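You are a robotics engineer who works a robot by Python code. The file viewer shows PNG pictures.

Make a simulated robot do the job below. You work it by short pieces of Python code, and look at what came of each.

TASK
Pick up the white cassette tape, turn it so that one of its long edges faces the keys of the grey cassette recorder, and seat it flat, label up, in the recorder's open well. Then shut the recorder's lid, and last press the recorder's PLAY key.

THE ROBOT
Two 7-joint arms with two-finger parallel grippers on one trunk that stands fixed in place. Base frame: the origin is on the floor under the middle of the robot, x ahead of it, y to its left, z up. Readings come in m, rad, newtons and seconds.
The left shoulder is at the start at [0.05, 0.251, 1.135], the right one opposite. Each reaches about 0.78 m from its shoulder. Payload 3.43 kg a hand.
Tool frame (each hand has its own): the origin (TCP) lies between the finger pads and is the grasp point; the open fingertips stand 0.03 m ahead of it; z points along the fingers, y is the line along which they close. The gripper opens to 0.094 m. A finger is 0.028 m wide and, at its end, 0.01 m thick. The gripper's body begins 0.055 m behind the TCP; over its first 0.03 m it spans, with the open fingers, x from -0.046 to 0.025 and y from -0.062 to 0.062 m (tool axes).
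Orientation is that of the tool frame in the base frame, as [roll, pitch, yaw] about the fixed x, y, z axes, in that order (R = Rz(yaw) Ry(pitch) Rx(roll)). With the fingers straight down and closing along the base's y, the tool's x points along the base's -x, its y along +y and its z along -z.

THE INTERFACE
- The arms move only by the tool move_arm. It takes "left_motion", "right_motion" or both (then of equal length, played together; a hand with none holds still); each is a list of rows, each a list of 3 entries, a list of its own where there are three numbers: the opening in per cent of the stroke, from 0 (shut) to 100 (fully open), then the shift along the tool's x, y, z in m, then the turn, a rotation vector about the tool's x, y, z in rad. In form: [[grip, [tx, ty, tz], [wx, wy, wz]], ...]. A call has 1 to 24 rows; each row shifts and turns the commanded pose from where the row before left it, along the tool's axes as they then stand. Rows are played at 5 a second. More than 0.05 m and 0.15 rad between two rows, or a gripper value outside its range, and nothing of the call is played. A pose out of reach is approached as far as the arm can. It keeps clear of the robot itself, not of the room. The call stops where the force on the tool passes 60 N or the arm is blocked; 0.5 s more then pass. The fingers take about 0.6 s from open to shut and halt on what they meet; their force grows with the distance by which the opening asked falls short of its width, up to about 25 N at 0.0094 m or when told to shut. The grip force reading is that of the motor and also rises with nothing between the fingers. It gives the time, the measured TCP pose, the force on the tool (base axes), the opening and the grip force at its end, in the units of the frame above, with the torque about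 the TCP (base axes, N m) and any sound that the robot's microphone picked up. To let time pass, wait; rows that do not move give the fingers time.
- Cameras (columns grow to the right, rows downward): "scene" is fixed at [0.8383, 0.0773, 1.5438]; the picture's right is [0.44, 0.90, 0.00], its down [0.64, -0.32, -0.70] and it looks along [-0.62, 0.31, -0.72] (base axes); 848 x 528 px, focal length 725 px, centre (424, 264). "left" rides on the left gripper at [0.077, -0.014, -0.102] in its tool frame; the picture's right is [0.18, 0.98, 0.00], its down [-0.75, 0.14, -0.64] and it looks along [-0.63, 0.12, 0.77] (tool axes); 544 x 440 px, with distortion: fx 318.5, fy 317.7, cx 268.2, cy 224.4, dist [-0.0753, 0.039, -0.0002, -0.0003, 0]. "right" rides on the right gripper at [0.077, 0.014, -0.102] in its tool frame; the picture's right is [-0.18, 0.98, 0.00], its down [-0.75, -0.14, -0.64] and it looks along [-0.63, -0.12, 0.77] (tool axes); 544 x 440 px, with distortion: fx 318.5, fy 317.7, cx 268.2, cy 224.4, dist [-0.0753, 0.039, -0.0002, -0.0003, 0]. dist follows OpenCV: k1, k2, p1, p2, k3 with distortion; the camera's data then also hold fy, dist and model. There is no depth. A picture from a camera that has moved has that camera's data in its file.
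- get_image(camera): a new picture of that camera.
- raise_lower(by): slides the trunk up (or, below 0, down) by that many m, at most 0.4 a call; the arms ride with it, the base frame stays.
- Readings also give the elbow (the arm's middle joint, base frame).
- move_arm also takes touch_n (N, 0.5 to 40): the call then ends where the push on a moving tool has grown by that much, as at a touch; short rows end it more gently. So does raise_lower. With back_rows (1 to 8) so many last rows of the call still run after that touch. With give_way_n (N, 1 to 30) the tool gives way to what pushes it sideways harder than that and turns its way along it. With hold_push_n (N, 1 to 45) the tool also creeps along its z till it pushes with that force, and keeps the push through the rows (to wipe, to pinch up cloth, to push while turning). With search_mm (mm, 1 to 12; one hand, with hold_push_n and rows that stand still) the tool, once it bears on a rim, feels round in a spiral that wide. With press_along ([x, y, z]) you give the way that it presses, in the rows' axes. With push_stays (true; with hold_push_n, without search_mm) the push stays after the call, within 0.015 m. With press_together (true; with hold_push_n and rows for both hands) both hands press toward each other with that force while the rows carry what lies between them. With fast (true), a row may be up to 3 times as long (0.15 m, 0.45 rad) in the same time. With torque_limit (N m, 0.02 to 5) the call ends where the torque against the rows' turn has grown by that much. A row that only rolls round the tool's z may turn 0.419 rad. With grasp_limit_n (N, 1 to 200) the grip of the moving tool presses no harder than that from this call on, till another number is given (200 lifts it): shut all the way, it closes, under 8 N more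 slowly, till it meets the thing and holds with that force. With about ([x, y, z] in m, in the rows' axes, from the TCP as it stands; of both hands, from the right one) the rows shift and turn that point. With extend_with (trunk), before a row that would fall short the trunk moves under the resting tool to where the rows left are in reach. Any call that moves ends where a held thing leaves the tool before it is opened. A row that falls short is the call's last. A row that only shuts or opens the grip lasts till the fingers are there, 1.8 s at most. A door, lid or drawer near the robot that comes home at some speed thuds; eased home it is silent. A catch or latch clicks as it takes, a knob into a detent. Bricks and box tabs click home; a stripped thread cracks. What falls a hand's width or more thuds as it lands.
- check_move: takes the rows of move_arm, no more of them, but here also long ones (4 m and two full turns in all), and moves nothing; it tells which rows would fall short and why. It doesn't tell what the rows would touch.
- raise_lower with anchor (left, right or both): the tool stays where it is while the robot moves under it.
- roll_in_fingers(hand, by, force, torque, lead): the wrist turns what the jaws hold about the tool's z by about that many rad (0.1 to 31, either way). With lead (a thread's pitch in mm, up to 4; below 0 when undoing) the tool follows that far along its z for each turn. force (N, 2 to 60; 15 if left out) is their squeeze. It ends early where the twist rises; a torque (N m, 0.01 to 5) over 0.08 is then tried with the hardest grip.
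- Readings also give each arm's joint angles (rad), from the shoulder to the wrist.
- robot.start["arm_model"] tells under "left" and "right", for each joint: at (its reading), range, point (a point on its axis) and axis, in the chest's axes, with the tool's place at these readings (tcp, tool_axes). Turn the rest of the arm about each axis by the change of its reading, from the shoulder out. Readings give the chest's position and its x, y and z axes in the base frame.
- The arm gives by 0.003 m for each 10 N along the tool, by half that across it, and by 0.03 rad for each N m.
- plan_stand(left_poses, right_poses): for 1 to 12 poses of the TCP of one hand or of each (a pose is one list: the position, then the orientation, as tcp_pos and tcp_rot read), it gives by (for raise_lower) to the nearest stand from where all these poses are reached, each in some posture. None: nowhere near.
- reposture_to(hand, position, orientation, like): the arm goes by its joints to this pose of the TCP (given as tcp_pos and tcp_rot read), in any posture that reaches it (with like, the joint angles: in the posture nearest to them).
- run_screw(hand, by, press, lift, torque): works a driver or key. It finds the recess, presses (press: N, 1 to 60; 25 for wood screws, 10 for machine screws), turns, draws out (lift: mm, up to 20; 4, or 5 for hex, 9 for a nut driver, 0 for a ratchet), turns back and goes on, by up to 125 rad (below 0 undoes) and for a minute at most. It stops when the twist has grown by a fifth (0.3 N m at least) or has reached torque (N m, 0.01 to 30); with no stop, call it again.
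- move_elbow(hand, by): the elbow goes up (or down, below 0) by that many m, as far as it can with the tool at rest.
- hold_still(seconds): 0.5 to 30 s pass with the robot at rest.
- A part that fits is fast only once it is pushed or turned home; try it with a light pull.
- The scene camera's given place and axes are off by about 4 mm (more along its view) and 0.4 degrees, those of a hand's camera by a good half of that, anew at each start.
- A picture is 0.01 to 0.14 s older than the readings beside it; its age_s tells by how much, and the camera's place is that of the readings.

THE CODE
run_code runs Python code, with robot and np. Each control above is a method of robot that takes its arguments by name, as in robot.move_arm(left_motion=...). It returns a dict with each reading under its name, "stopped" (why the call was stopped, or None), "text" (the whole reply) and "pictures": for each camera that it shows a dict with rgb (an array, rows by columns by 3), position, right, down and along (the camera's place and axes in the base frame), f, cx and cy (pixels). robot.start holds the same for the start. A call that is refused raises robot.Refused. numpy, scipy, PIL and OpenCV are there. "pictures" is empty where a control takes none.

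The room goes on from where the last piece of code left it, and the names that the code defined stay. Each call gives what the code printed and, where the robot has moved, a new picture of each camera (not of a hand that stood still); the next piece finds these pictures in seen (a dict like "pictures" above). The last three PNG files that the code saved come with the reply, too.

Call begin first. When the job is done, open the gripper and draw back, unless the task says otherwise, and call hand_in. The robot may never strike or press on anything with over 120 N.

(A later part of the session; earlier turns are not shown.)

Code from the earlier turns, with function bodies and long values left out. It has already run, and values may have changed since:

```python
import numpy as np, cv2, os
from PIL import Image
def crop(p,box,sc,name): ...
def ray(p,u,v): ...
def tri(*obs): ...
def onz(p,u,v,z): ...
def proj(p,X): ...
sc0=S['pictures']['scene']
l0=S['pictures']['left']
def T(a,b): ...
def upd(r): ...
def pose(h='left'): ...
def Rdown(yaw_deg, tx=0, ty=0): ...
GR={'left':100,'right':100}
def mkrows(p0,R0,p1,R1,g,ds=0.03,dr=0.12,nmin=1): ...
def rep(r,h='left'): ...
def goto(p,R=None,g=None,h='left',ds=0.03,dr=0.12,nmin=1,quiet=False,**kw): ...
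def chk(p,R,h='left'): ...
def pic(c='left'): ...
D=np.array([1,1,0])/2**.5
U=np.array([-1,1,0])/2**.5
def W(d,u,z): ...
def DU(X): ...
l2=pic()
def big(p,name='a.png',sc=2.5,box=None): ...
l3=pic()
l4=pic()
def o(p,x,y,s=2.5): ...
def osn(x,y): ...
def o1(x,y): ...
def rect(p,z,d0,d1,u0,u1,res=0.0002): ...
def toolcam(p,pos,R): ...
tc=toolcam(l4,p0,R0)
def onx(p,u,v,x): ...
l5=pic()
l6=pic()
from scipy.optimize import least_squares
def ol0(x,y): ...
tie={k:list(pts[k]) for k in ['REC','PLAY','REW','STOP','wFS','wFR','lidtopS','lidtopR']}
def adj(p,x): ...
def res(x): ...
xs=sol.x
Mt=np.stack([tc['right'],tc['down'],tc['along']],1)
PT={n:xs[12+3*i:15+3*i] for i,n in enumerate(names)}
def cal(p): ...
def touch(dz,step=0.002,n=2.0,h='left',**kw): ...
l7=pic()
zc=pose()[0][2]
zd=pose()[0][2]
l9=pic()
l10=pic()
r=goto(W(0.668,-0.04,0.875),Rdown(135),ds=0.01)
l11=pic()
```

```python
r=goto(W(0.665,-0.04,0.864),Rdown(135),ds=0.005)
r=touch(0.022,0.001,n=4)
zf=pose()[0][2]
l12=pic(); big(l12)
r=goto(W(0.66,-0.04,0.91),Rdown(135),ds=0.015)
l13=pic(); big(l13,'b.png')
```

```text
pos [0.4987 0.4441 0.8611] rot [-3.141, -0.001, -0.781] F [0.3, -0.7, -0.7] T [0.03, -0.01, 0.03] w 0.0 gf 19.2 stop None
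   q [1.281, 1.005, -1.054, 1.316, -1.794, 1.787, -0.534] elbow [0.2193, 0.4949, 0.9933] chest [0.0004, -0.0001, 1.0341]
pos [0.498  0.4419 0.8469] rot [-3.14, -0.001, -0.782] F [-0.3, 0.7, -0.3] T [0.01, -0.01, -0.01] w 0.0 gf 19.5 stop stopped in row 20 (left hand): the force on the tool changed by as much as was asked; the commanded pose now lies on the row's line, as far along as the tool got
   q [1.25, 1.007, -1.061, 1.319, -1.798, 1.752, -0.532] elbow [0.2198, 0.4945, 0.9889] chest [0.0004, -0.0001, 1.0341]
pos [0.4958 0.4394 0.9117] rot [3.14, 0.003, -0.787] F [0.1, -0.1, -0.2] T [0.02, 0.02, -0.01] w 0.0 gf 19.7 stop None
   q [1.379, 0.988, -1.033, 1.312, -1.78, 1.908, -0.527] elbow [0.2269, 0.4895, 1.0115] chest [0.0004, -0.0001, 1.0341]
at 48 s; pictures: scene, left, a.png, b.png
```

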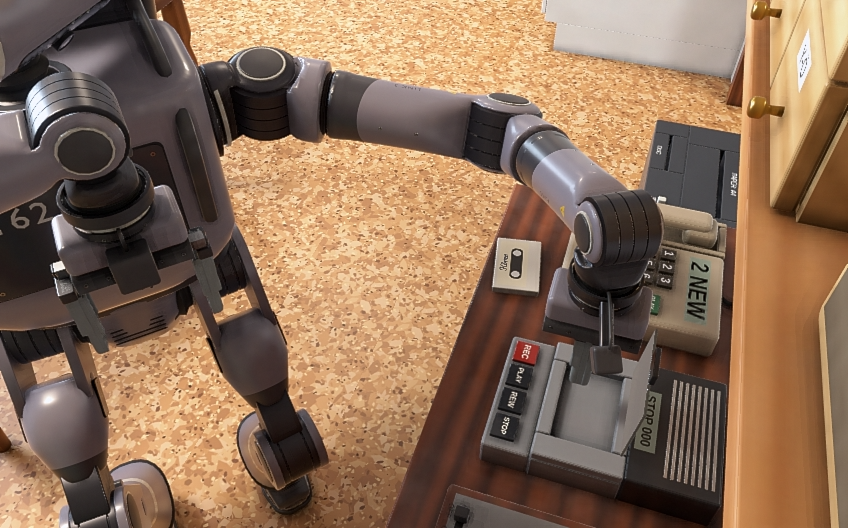

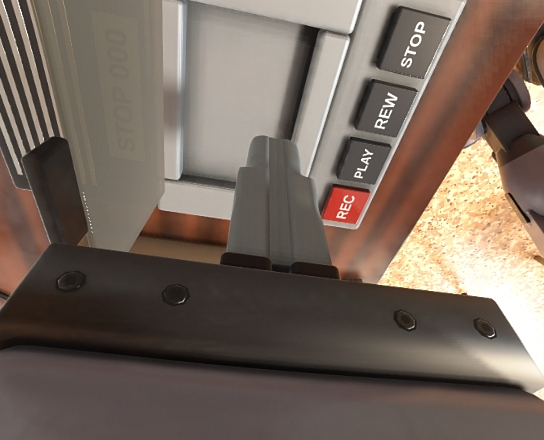

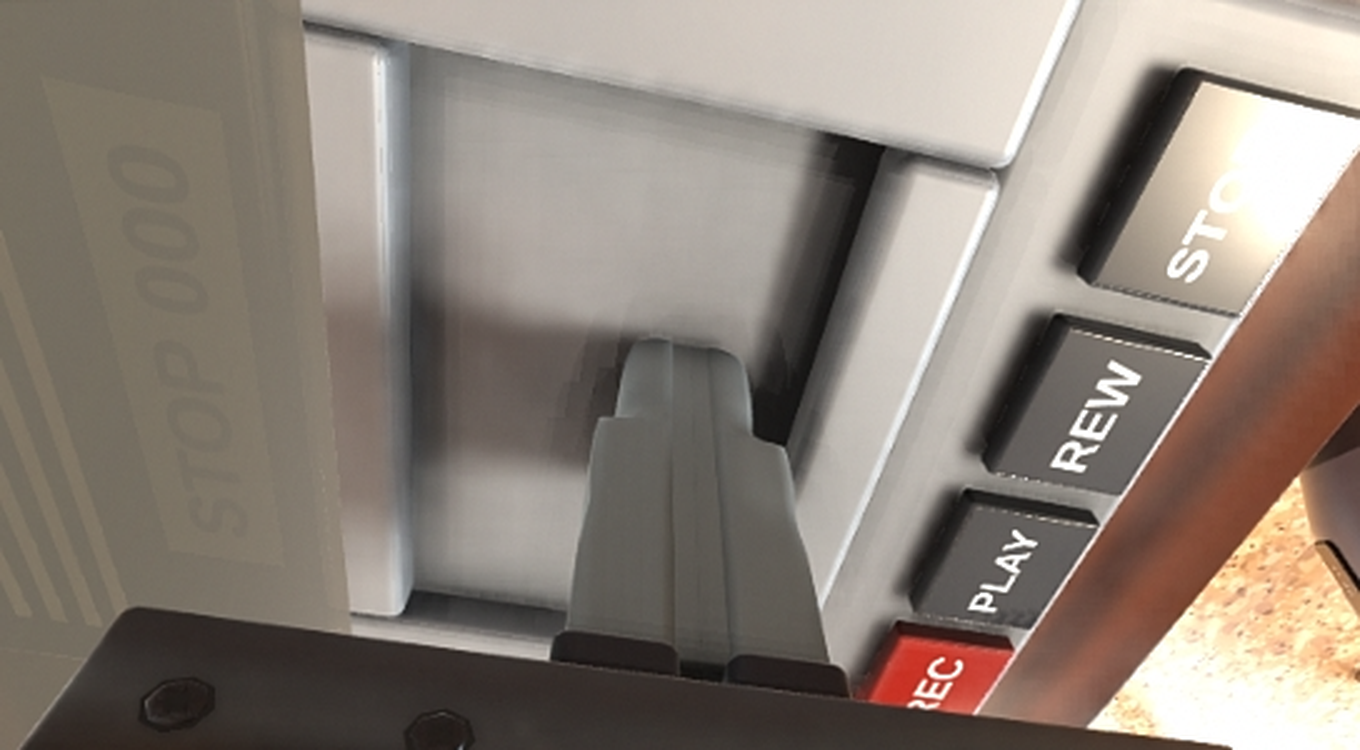

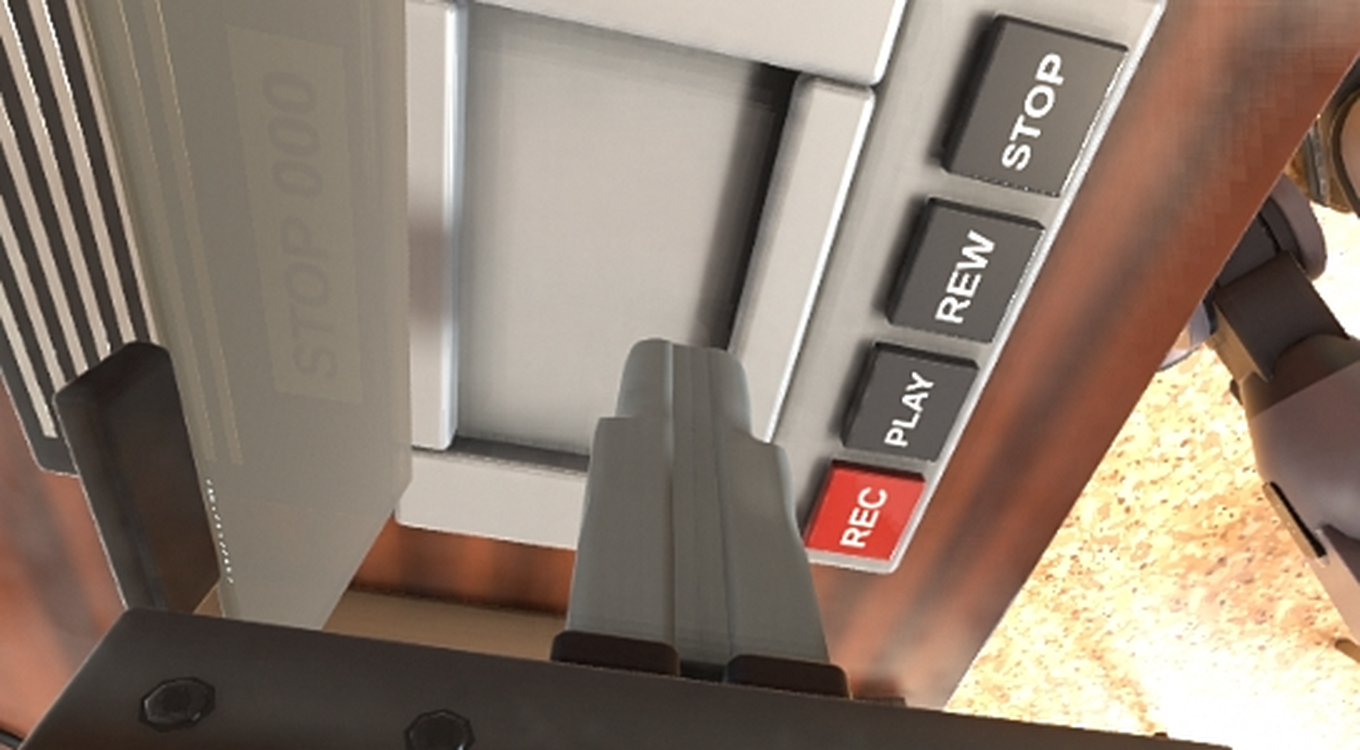

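```python
def rraw(p,z,dc,uc,hd,hu,res=0.0001):
    dd,uu=np.meshgrid(dc+hd-np.arange(int(round(2*hd/res))+1)*res,uc+hu-np.arange(int(round(2*hu/res))+1)*res,indexing='ij')
    X=dd[...,None]*D+uu[...,None]*U+np.array([0,0,z])
    uv=proj(p,X.reshape(-1,3)).reshape(*dd.shape,2).astype(np.float32)
    return cv2.remap(cv2.cvtColor(p['rgb'],cv2.COLOR_RGB2GRAY),uv[...,0],uv[...,1],cv2.INTER_CUBIC)
def match(ref,p,X,hd,hu,m=0.005):
    d,u,z=DU(X); t=rraw(cal(ref),z,d,u,hd,hu); s=rraw(cal(p),z,d,u,hd+m,hu+m)
    c=cv2.matchTemplate(s,t,cv2.TM_CCOEFF_NORMED); _,mx,_,loc=cv2.minMaxLoc(c)
    Y=W(d+m-loc[1]*1e-4,u+m-loc[0]*1e-4,z); return proj(cal(p),Y)[0],mx,DU(Y)-DU(X)
views=dict(sc0=sc0,l0=l0,l2=l2,l3=l3,l4=l4,l9=l9,l10=l10,l11=l11,l12=l12,l13=l13)
for k in ['REC','PLAY','REW','STOP']:
    tie[k]=[]
    for n,p in views.items():
        uv,mx,dv=match(l11,p,PT[k],0.006,0.012)
        print(k,n,round(mx,2),dv[:2]*1000,end=' | ')
        if mx>0.75: tie[k].append((p,*uv))
    print()
views2=dict(sc0=sc0,l0=l0,l2=l2,l5=l5,l6=l6,l7=l7)
for k in ['hub1','hub2']:
    tie[k]=[]
    for n,p in views2.items():
        uv,mx,dv=match(l6,p,PT[k],0.0085,0.0075)
        print(k,n,round(mx,2),dv[:2]*1000,end=' | ')
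        if mx>0.8: tie[k].append((p,*uv))
    print()
tie['cB'].append(o(l7,485,587)); tie['cC'].append(o(l7,520,83)); tie['cD'].append(o(l7,934,174))
del tie['wFS'],tie['wFR']
names=list(tie)
def res2(x):
    ex=[(x[12+3*names.index(k)+2]-0.790)/0.0007 for k in('hub1','hub2','cA','cB','cC','cD')]
    return np.concatenate([res(x),ex])
x0=np.concatenate([xs[:12]]+[PT[n] for n in names])
sol=least_squares(res2,x0,loss='soft_l1'); xs=sol.x
print(xs[:12],np.sqrt(np.mean(sol.fun[12:]**2)),'cam shift in tool',Mt@xs[:3])
PT={n:xs[12+3*i:15+3*i] for i,n in enumerate(names)}
for n in names: print(n,DU(PT[n]))
C=np.array([PT[k] for k in('cA','cB','cC','cD')]); print(np.linalg.norm(C-np.roll(C,1,0),axis=1),C.mean(0),DU(C.mean(0)))
ax=C[0]+C[1]-C[2]-C[3]; print(np.degrees(np.arctan2(ax[1],ax[0])))
ax=PT['REC']-PT['STOP']; print(np.degrees(np.arctan2(ax[1],ax[0])))
tcc=adj(tc,xs[:6])
for n,uv,x in [('railL',(52,243),0.025),('railR',(497,287),0.025),('tipL in',(162,119),0.014),('tipR in',(380,158),0.014)]:
    print(n,onx(tcc,*uv,x))
for n,p in (('a',l3),('b',l11),('c',l4)):
    Image.fromarray(rect(cal(p),0.830,0.61,0.74,-0.115,0.035,0.000125)).save(n+'.png')
```

```text
REC sc0 0.9 [-1.   0.5] | REC l0 0.8 [-0.9 -0.3] | REC l2 0.97 [-0.9  0.6] | REC l3 0.96 [-1.3  0.7] | REC l4 0.96 [-1.4  1. ] | REC l9 0.45 [-0.7  0.4] | REC l10 0.31 [ 0.7 -0.2] | REC l11 1.0 [-0.  0.] | REC l12 0.67 [ 1.3 -1.6] | REC l13 0.97 [-0.6  0.1] | 
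PLAY sc0 0.82 [-1.1  0.4] | PLAY l0 0.77 [-1.  -0.2] | PLAY l2 0.97 [-1.   0.7] | PLAY l3 0.96 [-1.4  0.7] | PLAY l4 0.95 [-1.4  1.1] | PLAY l9 0.97 [-0.6  0.6] | PLAY l10 0.98 [0.8 0.2] | PLAY l11 1.0 [-0.  0.] | PLAY l12 0.98 [ 1.3 -1.3] | PLAY l13 0.97 [-0.6  0.1] | 
REW sc0 0.82 [-1.4  0.2] | REW l0 0.7 [-1.6  0.1] | REW l2 0.93 [-1.5  0.9] | REW l3 0.98 [-1.8  0.9] | REW l4 0.96 [-1.7  1.1] | REW l9 0.98 [-0.7  0.8] | REW l10 0.98 [0.7 0.4] | REW l11 1.0 [-0.  0.] | REW l12 0.98 [ 1.5 -1. ] | REW l13 0.97 [-0.7  0.2] | 
STOP sc0 0.71 [-1.1  0.3] | STOP l0 0.53 [-0.7 -0.2] | STOP l2 0.84 [-0.9  0.8] | STOP l3 0.72 [-1.2  0.6] | STOP l4 0.84 [-1.5  1.1] | STOP l9 0.91 [-0.6  0.8] | STOP l10 0.93 [0.8 0.7] | STOP l11 1.0 [-0. -0.] | STOP l12 0.71 [ 1.5 -0.7] | STOP l13 0.91 [-0.6  0.2] | 
hub1 sc0 0.94 [-0.5 -0.9] | hub1 l0 0.97 [-0.4 -1.4] | hub1 l2 0.99 [-0.4 -0.3] | hub1 l5 0.99 [-0.  -0.9] | hub1 l6 1.0 [-0. -0.] | hub1 l7 0.96 [-0.5 -0.7] | 
hub2 sc0 0.95 [-0.4 -0.2] | hub2 l0 0.97 [ 0.7 -1.7] | hub2 l2 0.0 [5. 5.] | hub2 l5 0.99 [ 0.1 -0.7] | hub2 l6 1.0 [-0. -0.] | hub2 l7 0.23 [2.8 3.2] | 
[-0.0013  0.003   0.0047 -0.0019  0.0026  0.0019 -0.0019 -0.0031  0.0026
 -0.0077  0.0035  0.007 ] 1.2053228755487495 cam shift in tool [-0.0055 -0.0004  0.0017]
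REC [0.5924 0.015  0.8254]
PLAY [ 0.5927 -0.0211  0.825 ]
REW [ 0.5916 -0.0574  0.8249]
STOP [ 0.5919 -0.0936  0.8255]
lidtopS [ 0.7293 -0.0982  0.9164]
lidtopR [0.7294 0.0184 0.917 ]
hub1 [0.5467 0.1694 0.7907]
hub2 [0.5401 0.2112 0.7901]
cA [0.5051 0.2347 0.7895]
cB [0.5682 0.2452 0.7901]
cC [0.5844 0.1474 0.7902]
cD [0.522  0.1365 0.79  ]
led [0.648  0.139  0.8251]
[0.0996 0.0639 0.0991 0.0634] [0.2503 0.5203 0.79  ] [0.5449 0.1909 0.79  ]
144.57548893337048
134.7714535175683
railL [ 0.025  -0.0452 -0.0576]
railR [ 0.025   0.0497 -0.0546]
tipL in [ 0.014  -0.0467  0.0284]
tipR in [0.014  0.0489 0.0268]
at 48 s; pictures: a.png, b.png, c.png
```

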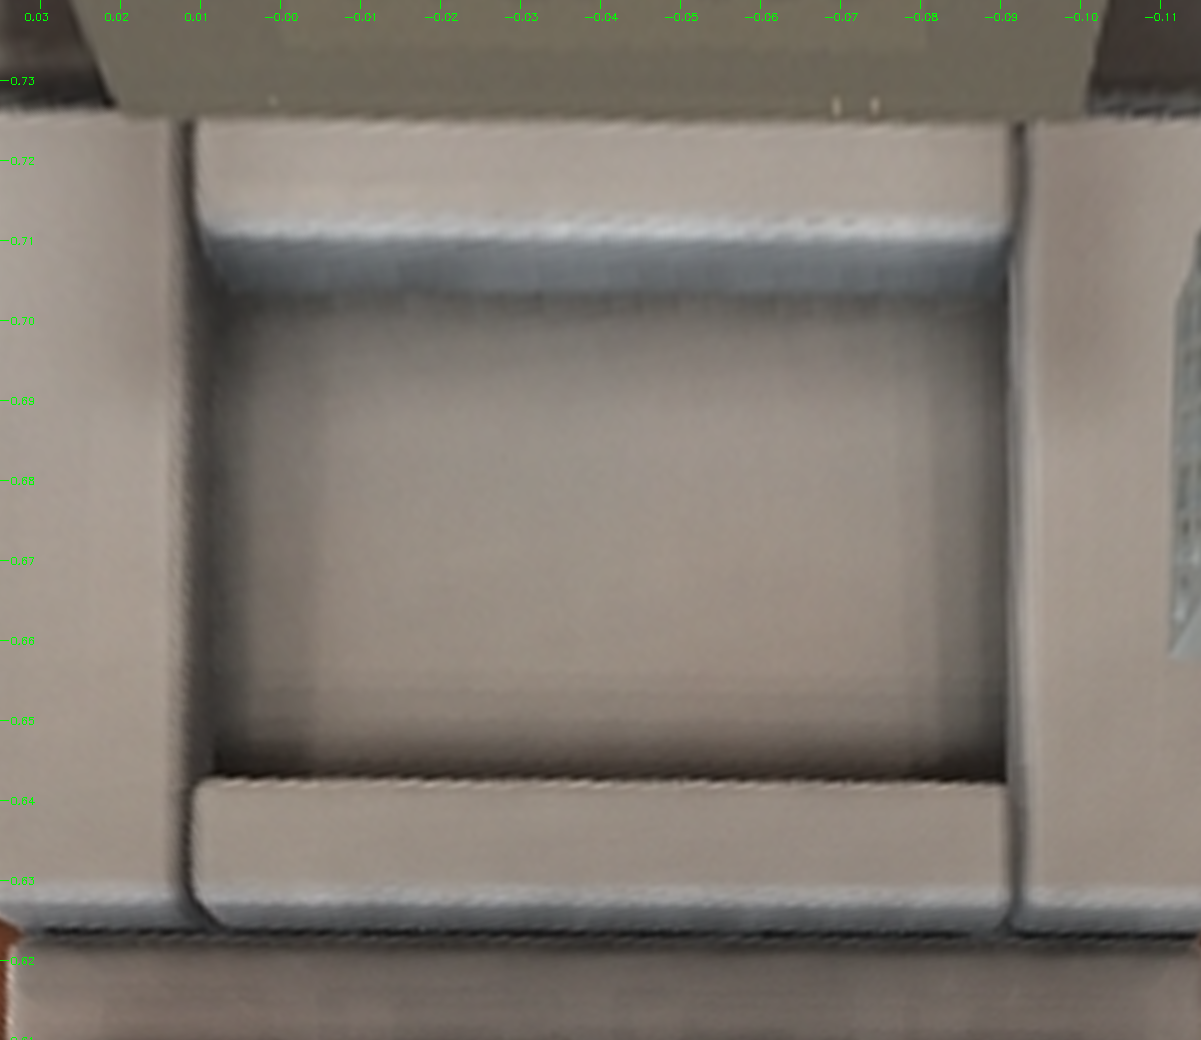

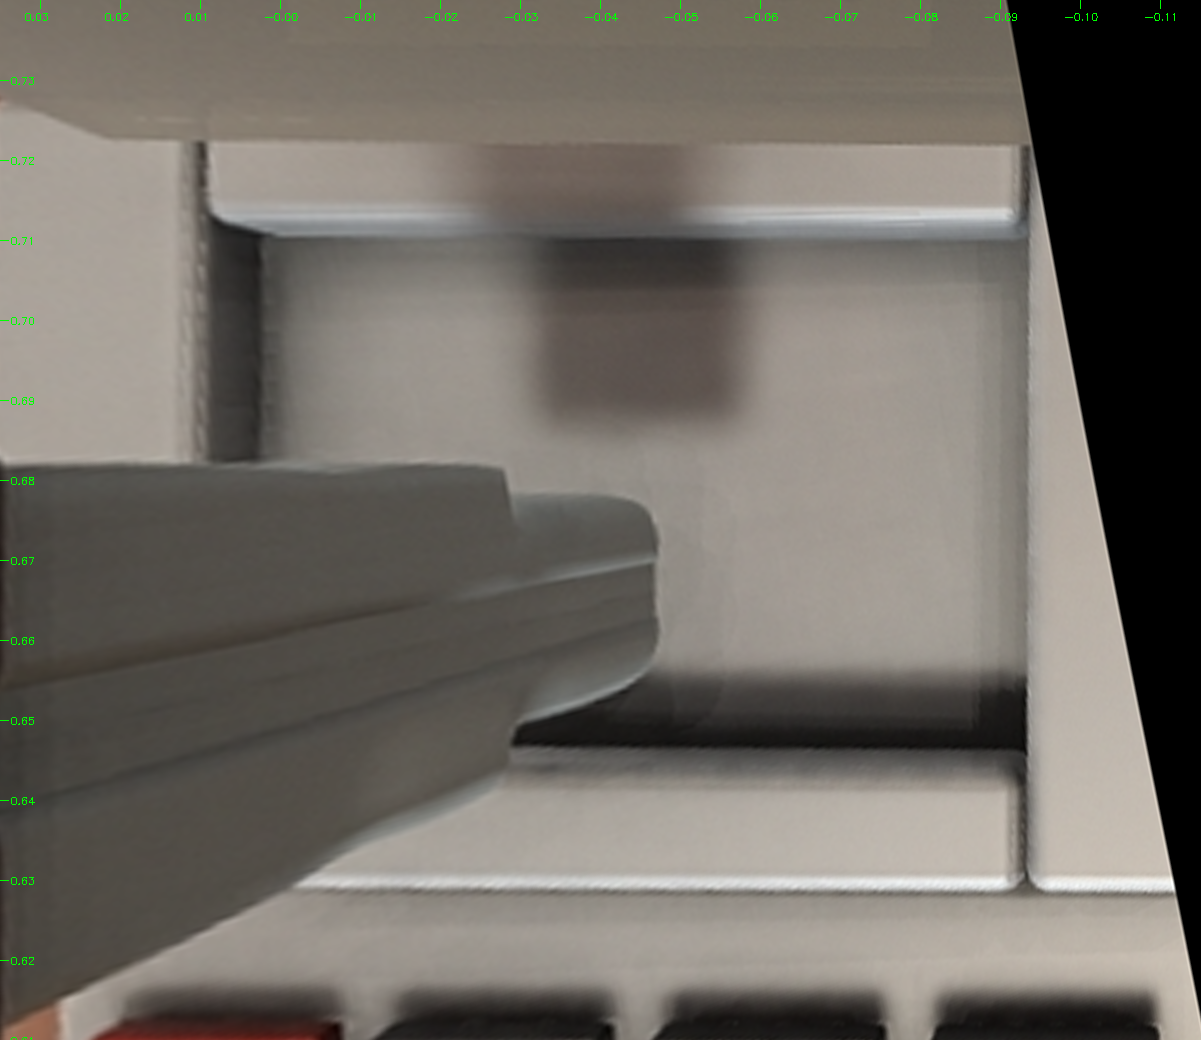

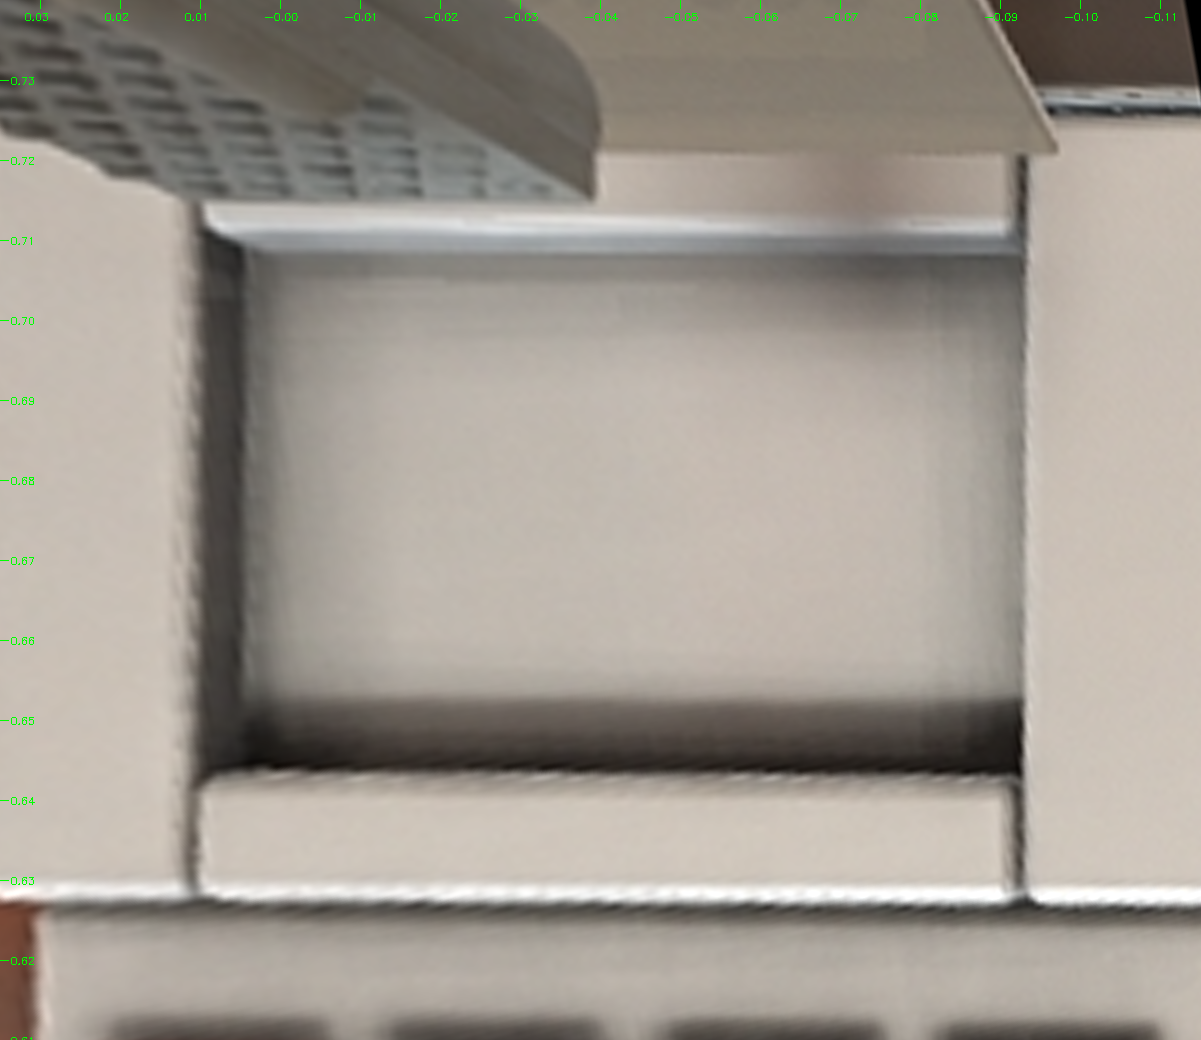

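```python
r=goto(W(0.60,-0.02,0.94),Rdown(135),quiet=True)
r=upd(robot.move_elbow(hand='left',by=0.15)); rep(r)
Cc=C.mean(0)
r=goto([Cc[0],Cc[1],0.93],Rdown(144.6),g=80,quiet=True)
r=goto([Cc[0],Cc[1],0.865],Rdown(144.6),ds=0.015)
l14=pic(); big(l14)
Image.fromarray(np.hstack([rect(cal(l14),0.790,0.49,0.63,0.125,0.255),rect(cal(l14),0.779,0.49,0.63,0.125,0.255)])).save('b.png')
for n,uv in [('stepL',(597/2.5,420/2.5)),('stepR',(783/2.5,446/2.5)),('tipL',(625/2.5,360/2.5)),('tipR',(744/2.5,370/2.5)),('rootL',(568/2.5,630/2.5)),('rootR',(826/2.5,660/2.5)),('carL',(552/2.5,650/2.5)),('carR',(849/2.5,680/2.5))]:
    print(n,onx(tcc,*uv,0.014))
```

```text
pos [0.4377 0.4078 0.94  ] rot [-3.142, 0.003, -0.787] F [-1.2, -0.7, 0.1] T [-0.01, 0.02, 0.03] w 0.0 gf 20.0 stop None
   q [2.471, 1.016, -2.515, 1.642, -1.152, 1.431, -0.405] elbow [0.1653, 0.4982, 1.1625] chest [-0.001, -0.0003, 1.0415]
pos [0.2499 0.5205 0.8654] rot [3.141, -0.001, -0.619] F [-0.8, 0.9, 0.7] T [0.03, 0.0, 0.03] w 0.0748 gf 0.1 stop None
   q [1.812, 1.934, -1.649, 2.056, -1.578, 1.742, -0.494] elbow [-0.0324, 0.5355, 1.0069] chest [-0.0013, 0.0009, 1.0288]
stepL [ 0.014  -0.0124 -0.0016]
stepR [ 0.014   0.0147 -0.0006]
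tipL [ 0.014  -0.0093  0.0185]
tipR [0.014  0.0106 0.0222]
rootL [ 0.014  -0.0126 -0.0432]
rootR [ 0.014   0.0145 -0.0428]
carL [ 0.014  -0.0138 -0.0462]
carR [ 0.014   0.0166 -0.0453]
at 55 s; pictures: scene, left, a.png, b.png
```

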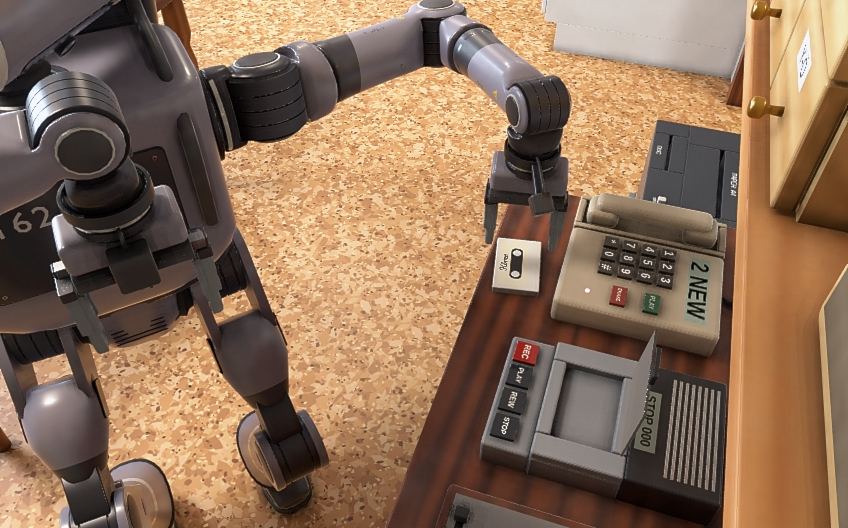

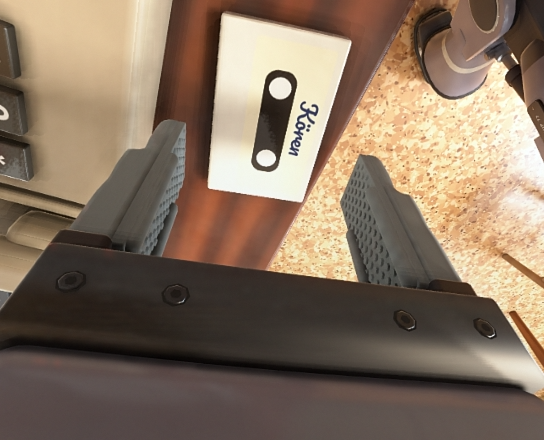

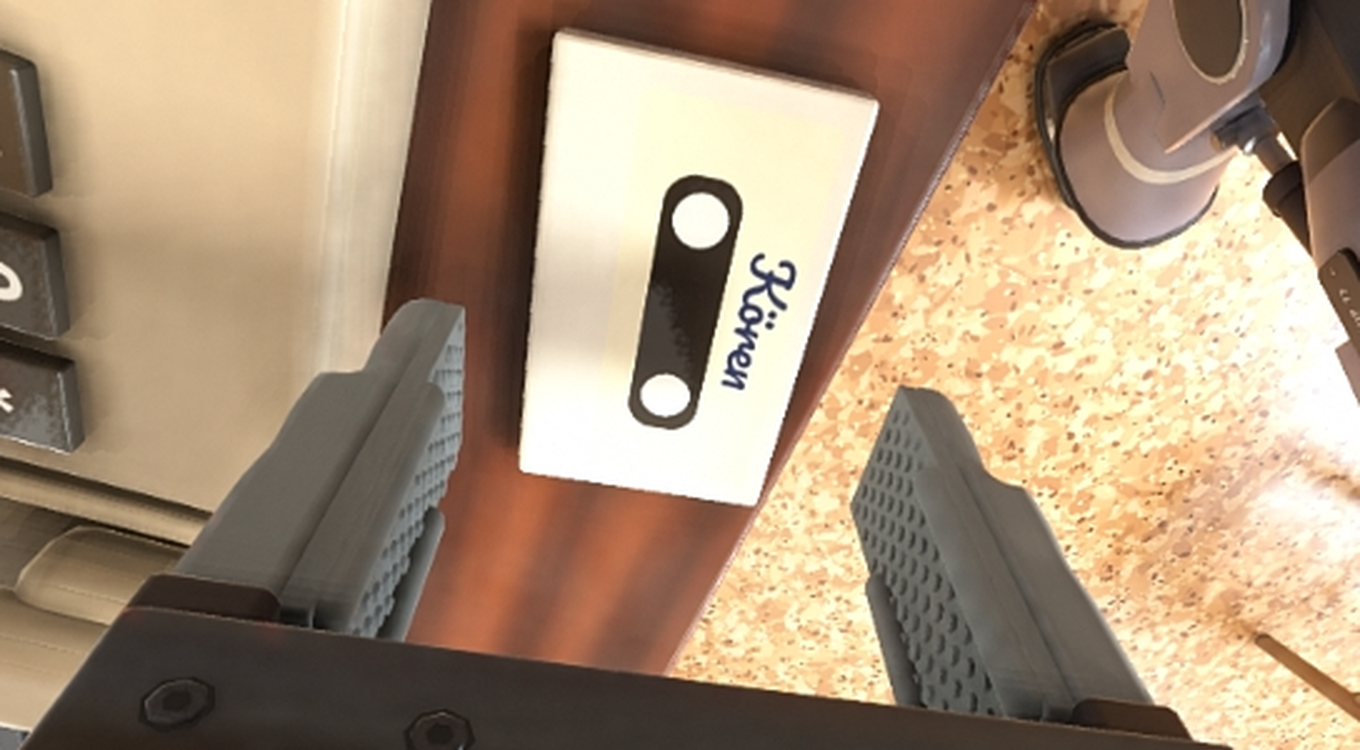

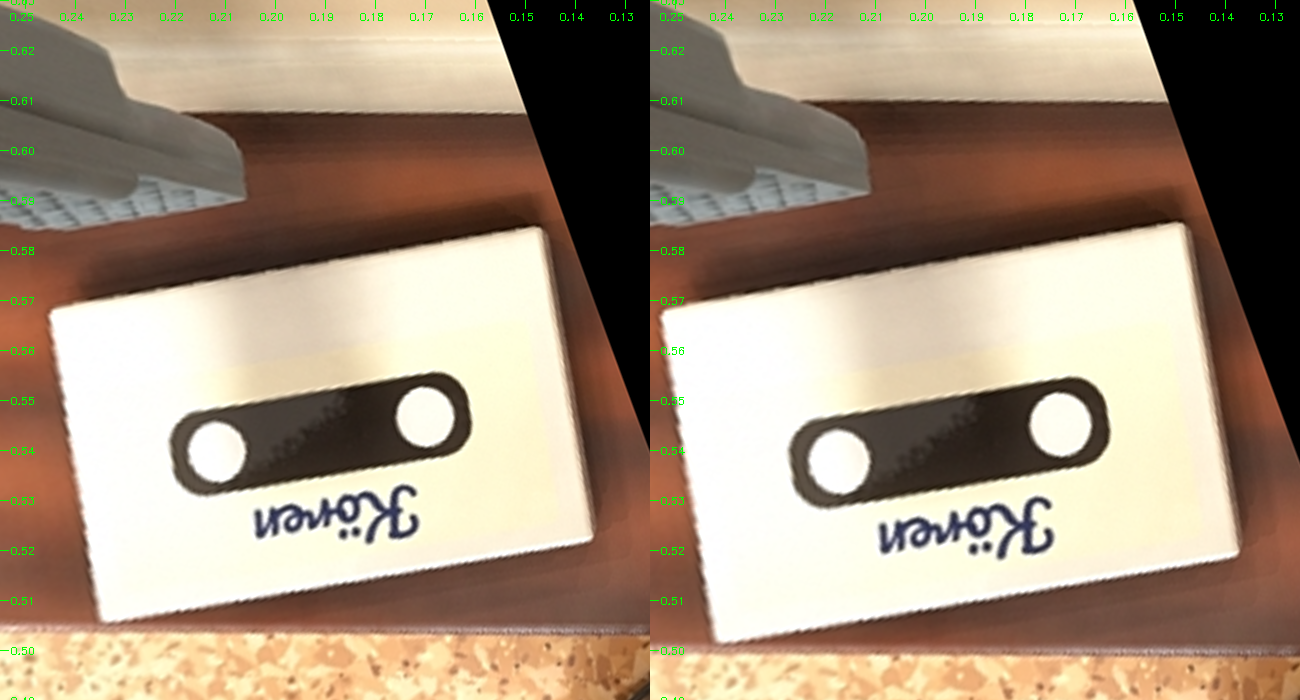

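```python
r=goto([Cc[0],Cc[1],0.83],Rdown(144.6),ds=0.01,touch_n=5)
r=goto([Cc[0],Cc[1],0.8140],Rdown(144.6),ds=0.003,touch_n=5)
l15=pic(); big(l15)
```

```text
pos [0.2491 0.5205 0.8306] rot [3.141, -0.001, -0.619] F [-0.3, 0.5, 0.2] T [-0.02, 0.01, 0.01] w 0.0748 gf 0.0 stop None
   q [1.758, 1.948, -1.733, 2.065, -1.627, 1.614, -0.497] elbow [-0.0369, 0.5367, 1.0079] chest [-0.0013, 0.0008, 1.0288]
pos [0.2515 0.5201 0.8125] rot [3.141, 0.009, -0.619] F [-0.1, -0.1, -0.5] T [0.0, -0.04, -0.05] w 0.0748 gf 0.0 stop None
   q [1.731, 1.934, -1.775, 2.054, -1.649, 1.559, -0.49] elbow [-0.0343, 0.5369, 1.0125] chest [-0.0013, 0.0008, 1.0288]
at 59 s; pictures: scene, left, a.png
```

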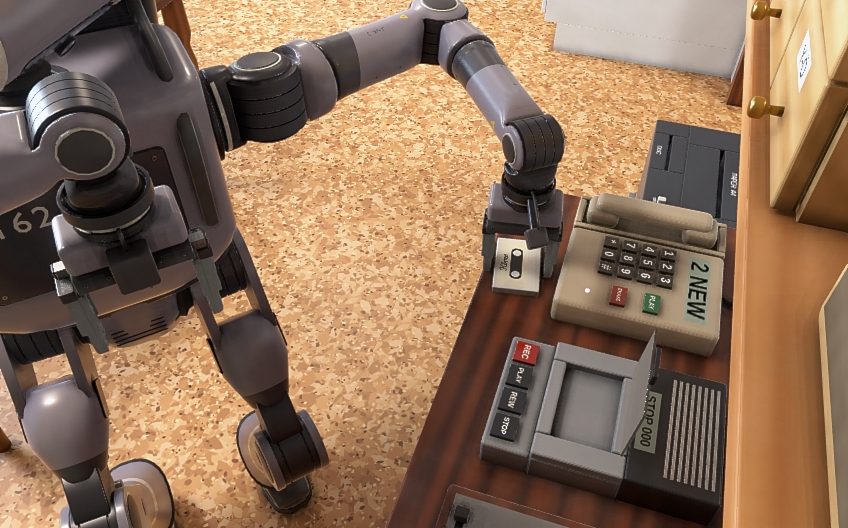

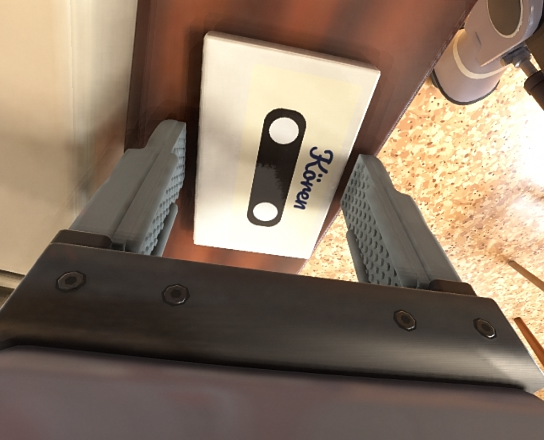

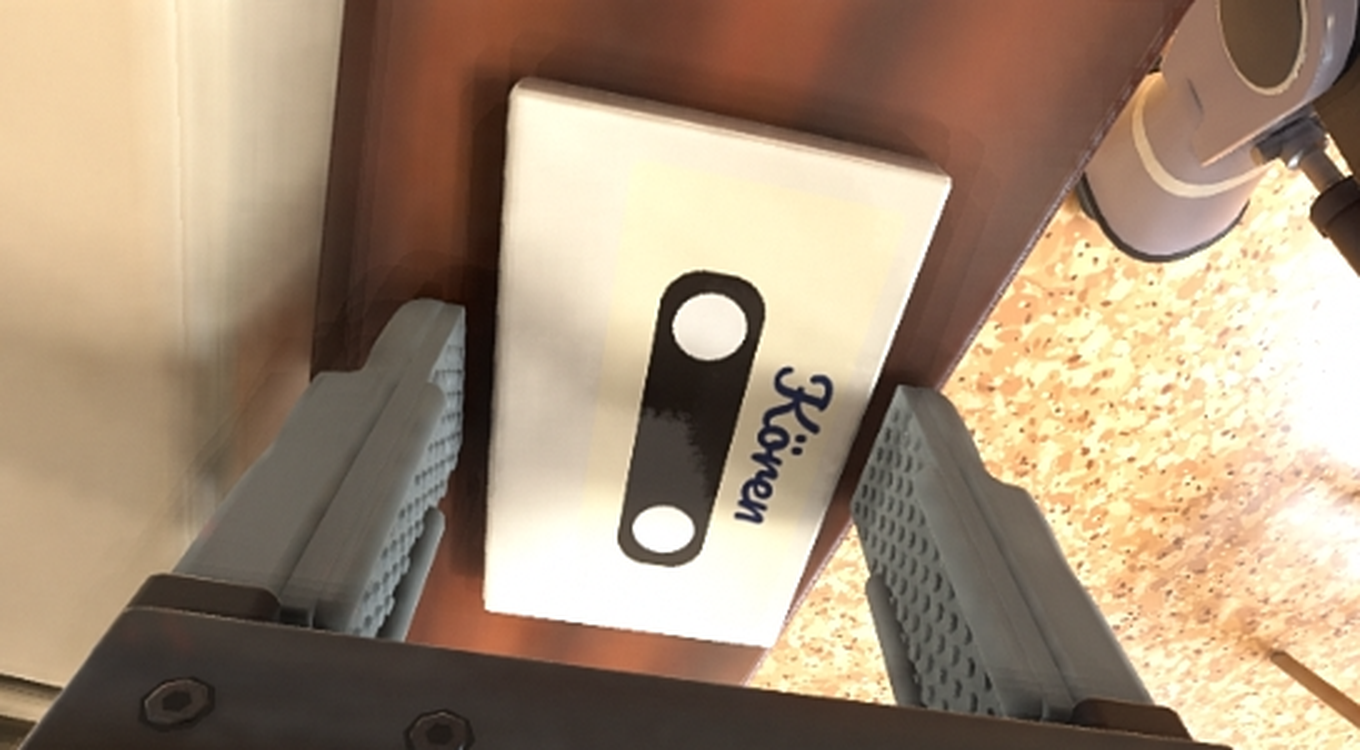

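```python
r=goto([Cc[0],Cc[1],0.8140],Rdown(144.6),nmin=3)
r=upd(robot.move_arm(left_motion=[[0,[0,0,0],[0,0,0]]]*3,grasp_limit_n=18)); GR['left']=0; rep(r)
pg,Rg=pose()
l16=pic(); big(l16)
r=goto(pg+[0,0,0.02],Rg,ds=0.005)
l17=pic(); big(l17,'b.png')
```

```text
pos [0.2518 0.5202 0.8145] rot [3.14, 0.001, -0.619] F [0.9, 0.5, -0.1] T [0.03, 0.02, 0.02] w 0.0748 gf 0.0 stop None
   q [1.733, 1.941, -1.77, 2.056, -1.646, 1.555, -0.496] elbow [-0.0391, 0.5375, 1.0114] chest [-0.0013, 0.0008, 1.0288]
pos [0.2517 0.5202 0.8147] rot [-3.141, 0.0, -0.611] F [0.6, -1.0, -0.1] T [0.03, -0.03, -0.04] w 0.0631 gf 16.4 stop None
   q [1.731, 1.941, -1.77, 2.058, -1.644, 1.555, -0.487] elbow [-0.0391, 0.5375, 1.0114] chest [-0.0013, 0.0008, 1.0288]
pos [0.2514 0.5188 0.8333] rot [-3.141, -0.002, -0.611] F [-0.1, -0.2, -1.1] T [0.01, -0.02, -0.01] w 0.0631 gf 16.5 stop None
   q [1.754, 1.941, -1.707, 2.061, -1.613, 1.632, -0.487] elbow [-0.0368, 0.538, 1.0053] chest [0.0008, 0.0008, 1.0263]
at 63 s; pictures: scene, left, a.png, b.png
```

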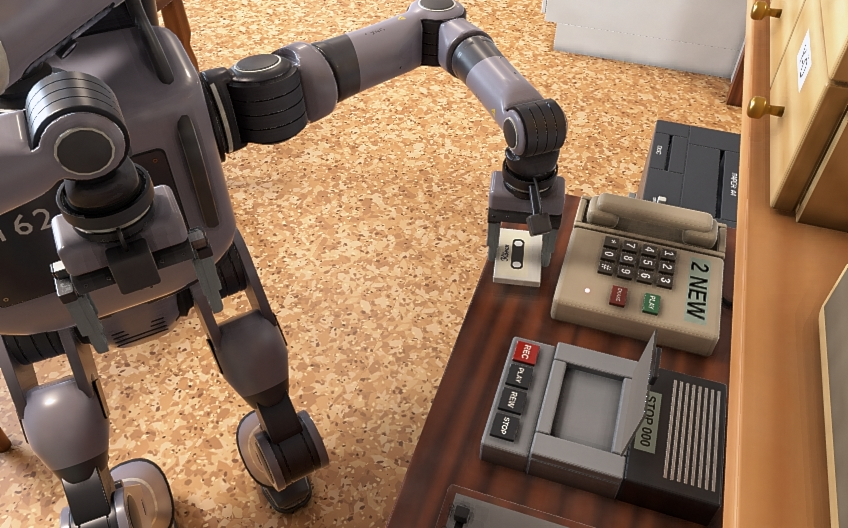

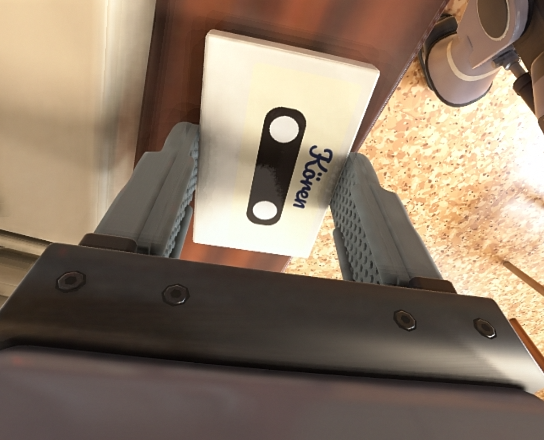

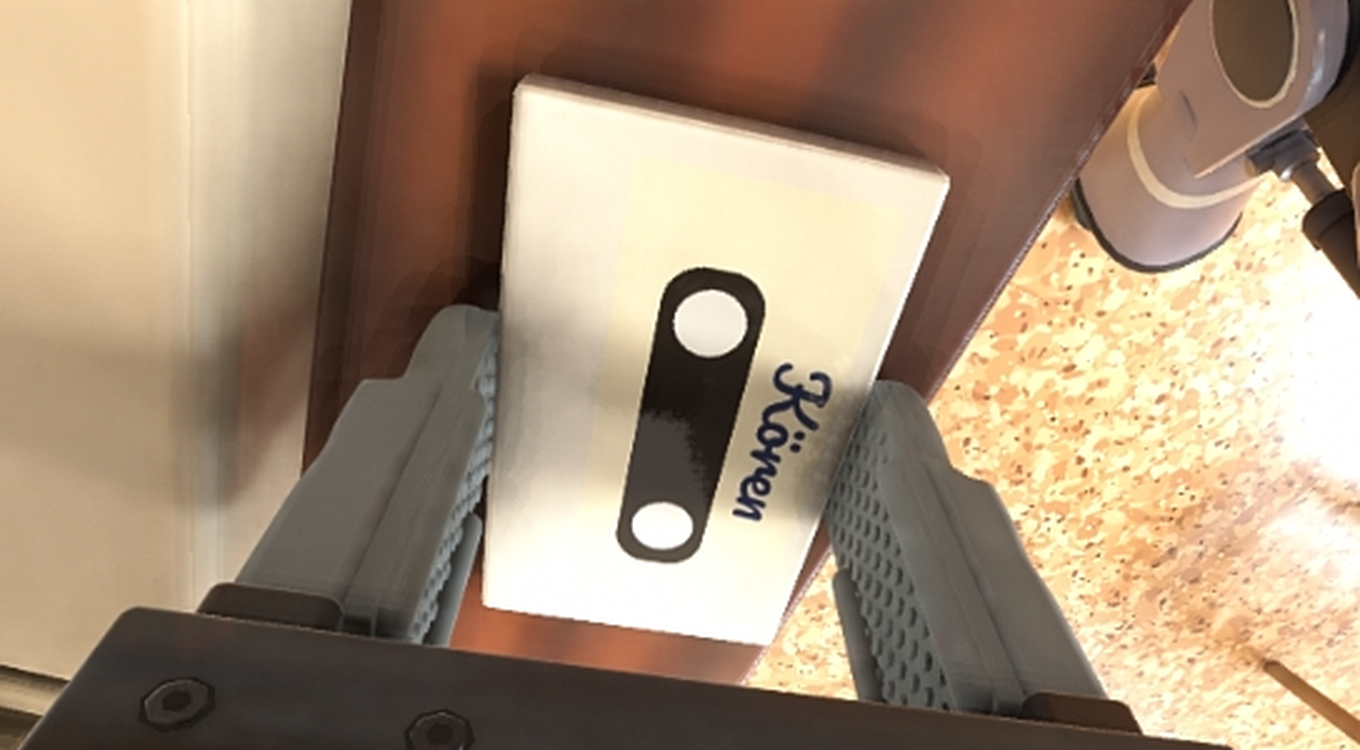

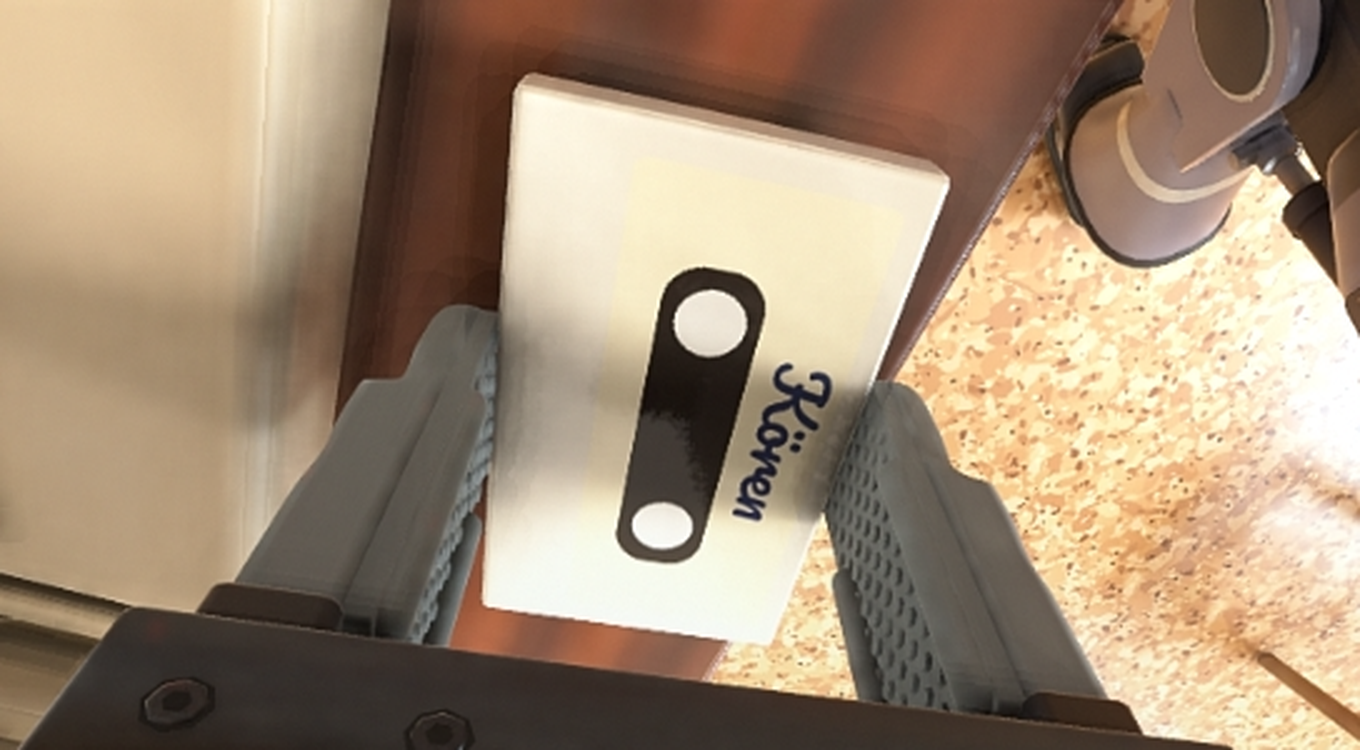

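```python
cin=[(516,88),(949,181),(768,645),(483,604)]
def onzt(p,u,v,z):
    o_,d=ray(p,u,v); return o_+d*(z-o_[2])/d[2]
Ct=np.array([onzt(*o(tcc,*c),0.0247) for c in cin]); print(Ct,Ct.mean(0),np.linalg.norm(Ct-np.roll(Ct,1,0),axis=1))
a=Ct[0]+Ct[1]-Ct[2]-Ct[3]; print('inhand yaw',np.degrees(np.arctan2(a[1],a[0])))
r=goto([pg[0],pg[1],0.91],Rg,ds=0.015,quiet=True)
r=goto(W(0.56,0.06,0.915),Rdown(138),ds=0.02,quiet=True)
Rp=Rdown(134.7,7,0)
chk(W(0.665,-0.04,0.895),Rp)
r=goto(W(0.64,-0.04,0.905),Rp,ds=0.02)
r=goto(W(0.666,-0.04,0.885),Rp,ds=0.007)
l18=pic(); big(l18)
```

```text
[[ 0.0491 -0.0302  0.0247]
 [ 0.0486  0.0335  0.0247]
 [-0.0515  0.0323  0.0247]
 [-0.0502 -0.0311  0.0247]] [-0.001   0.0011  0.0247] [0.0993 0.0637 0.1001 0.0634]
inhand yaw 0.6017406334364592
every row is in reach
pos [0.4812 0.4245 0.9048] rot [-3.017, 0.003, -0.79] F [0.2, -0.3, -0.5] T [-0.01, 0.0, 0.01] w 0.0631 gf 16.6 stop None
   q [1.702, 1.117, -1.548, 1.546, -1.634, 1.672, -0.372] elbow [0.1957, 0.5094, 1.0495] chest [-0.0009, 0.0005, 1.0299]
pos [0.4994 0.4425 0.8834] rot [-3.019, 0.005, -0.792] F [-0.2, -0.2, -0.4] T [0.01, -0.02, -0.02] w 0.0631 gf 16.1 stop None
   q [1.66, 1.087, -1.56, 1.435, -1.655, 1.616, -0.45] elbow [0.2031, 0.5061, 1.0418] chest [-0.0008, 0.0005, 1.0299]
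at 69 s; pictures: scene, left, a.png
```

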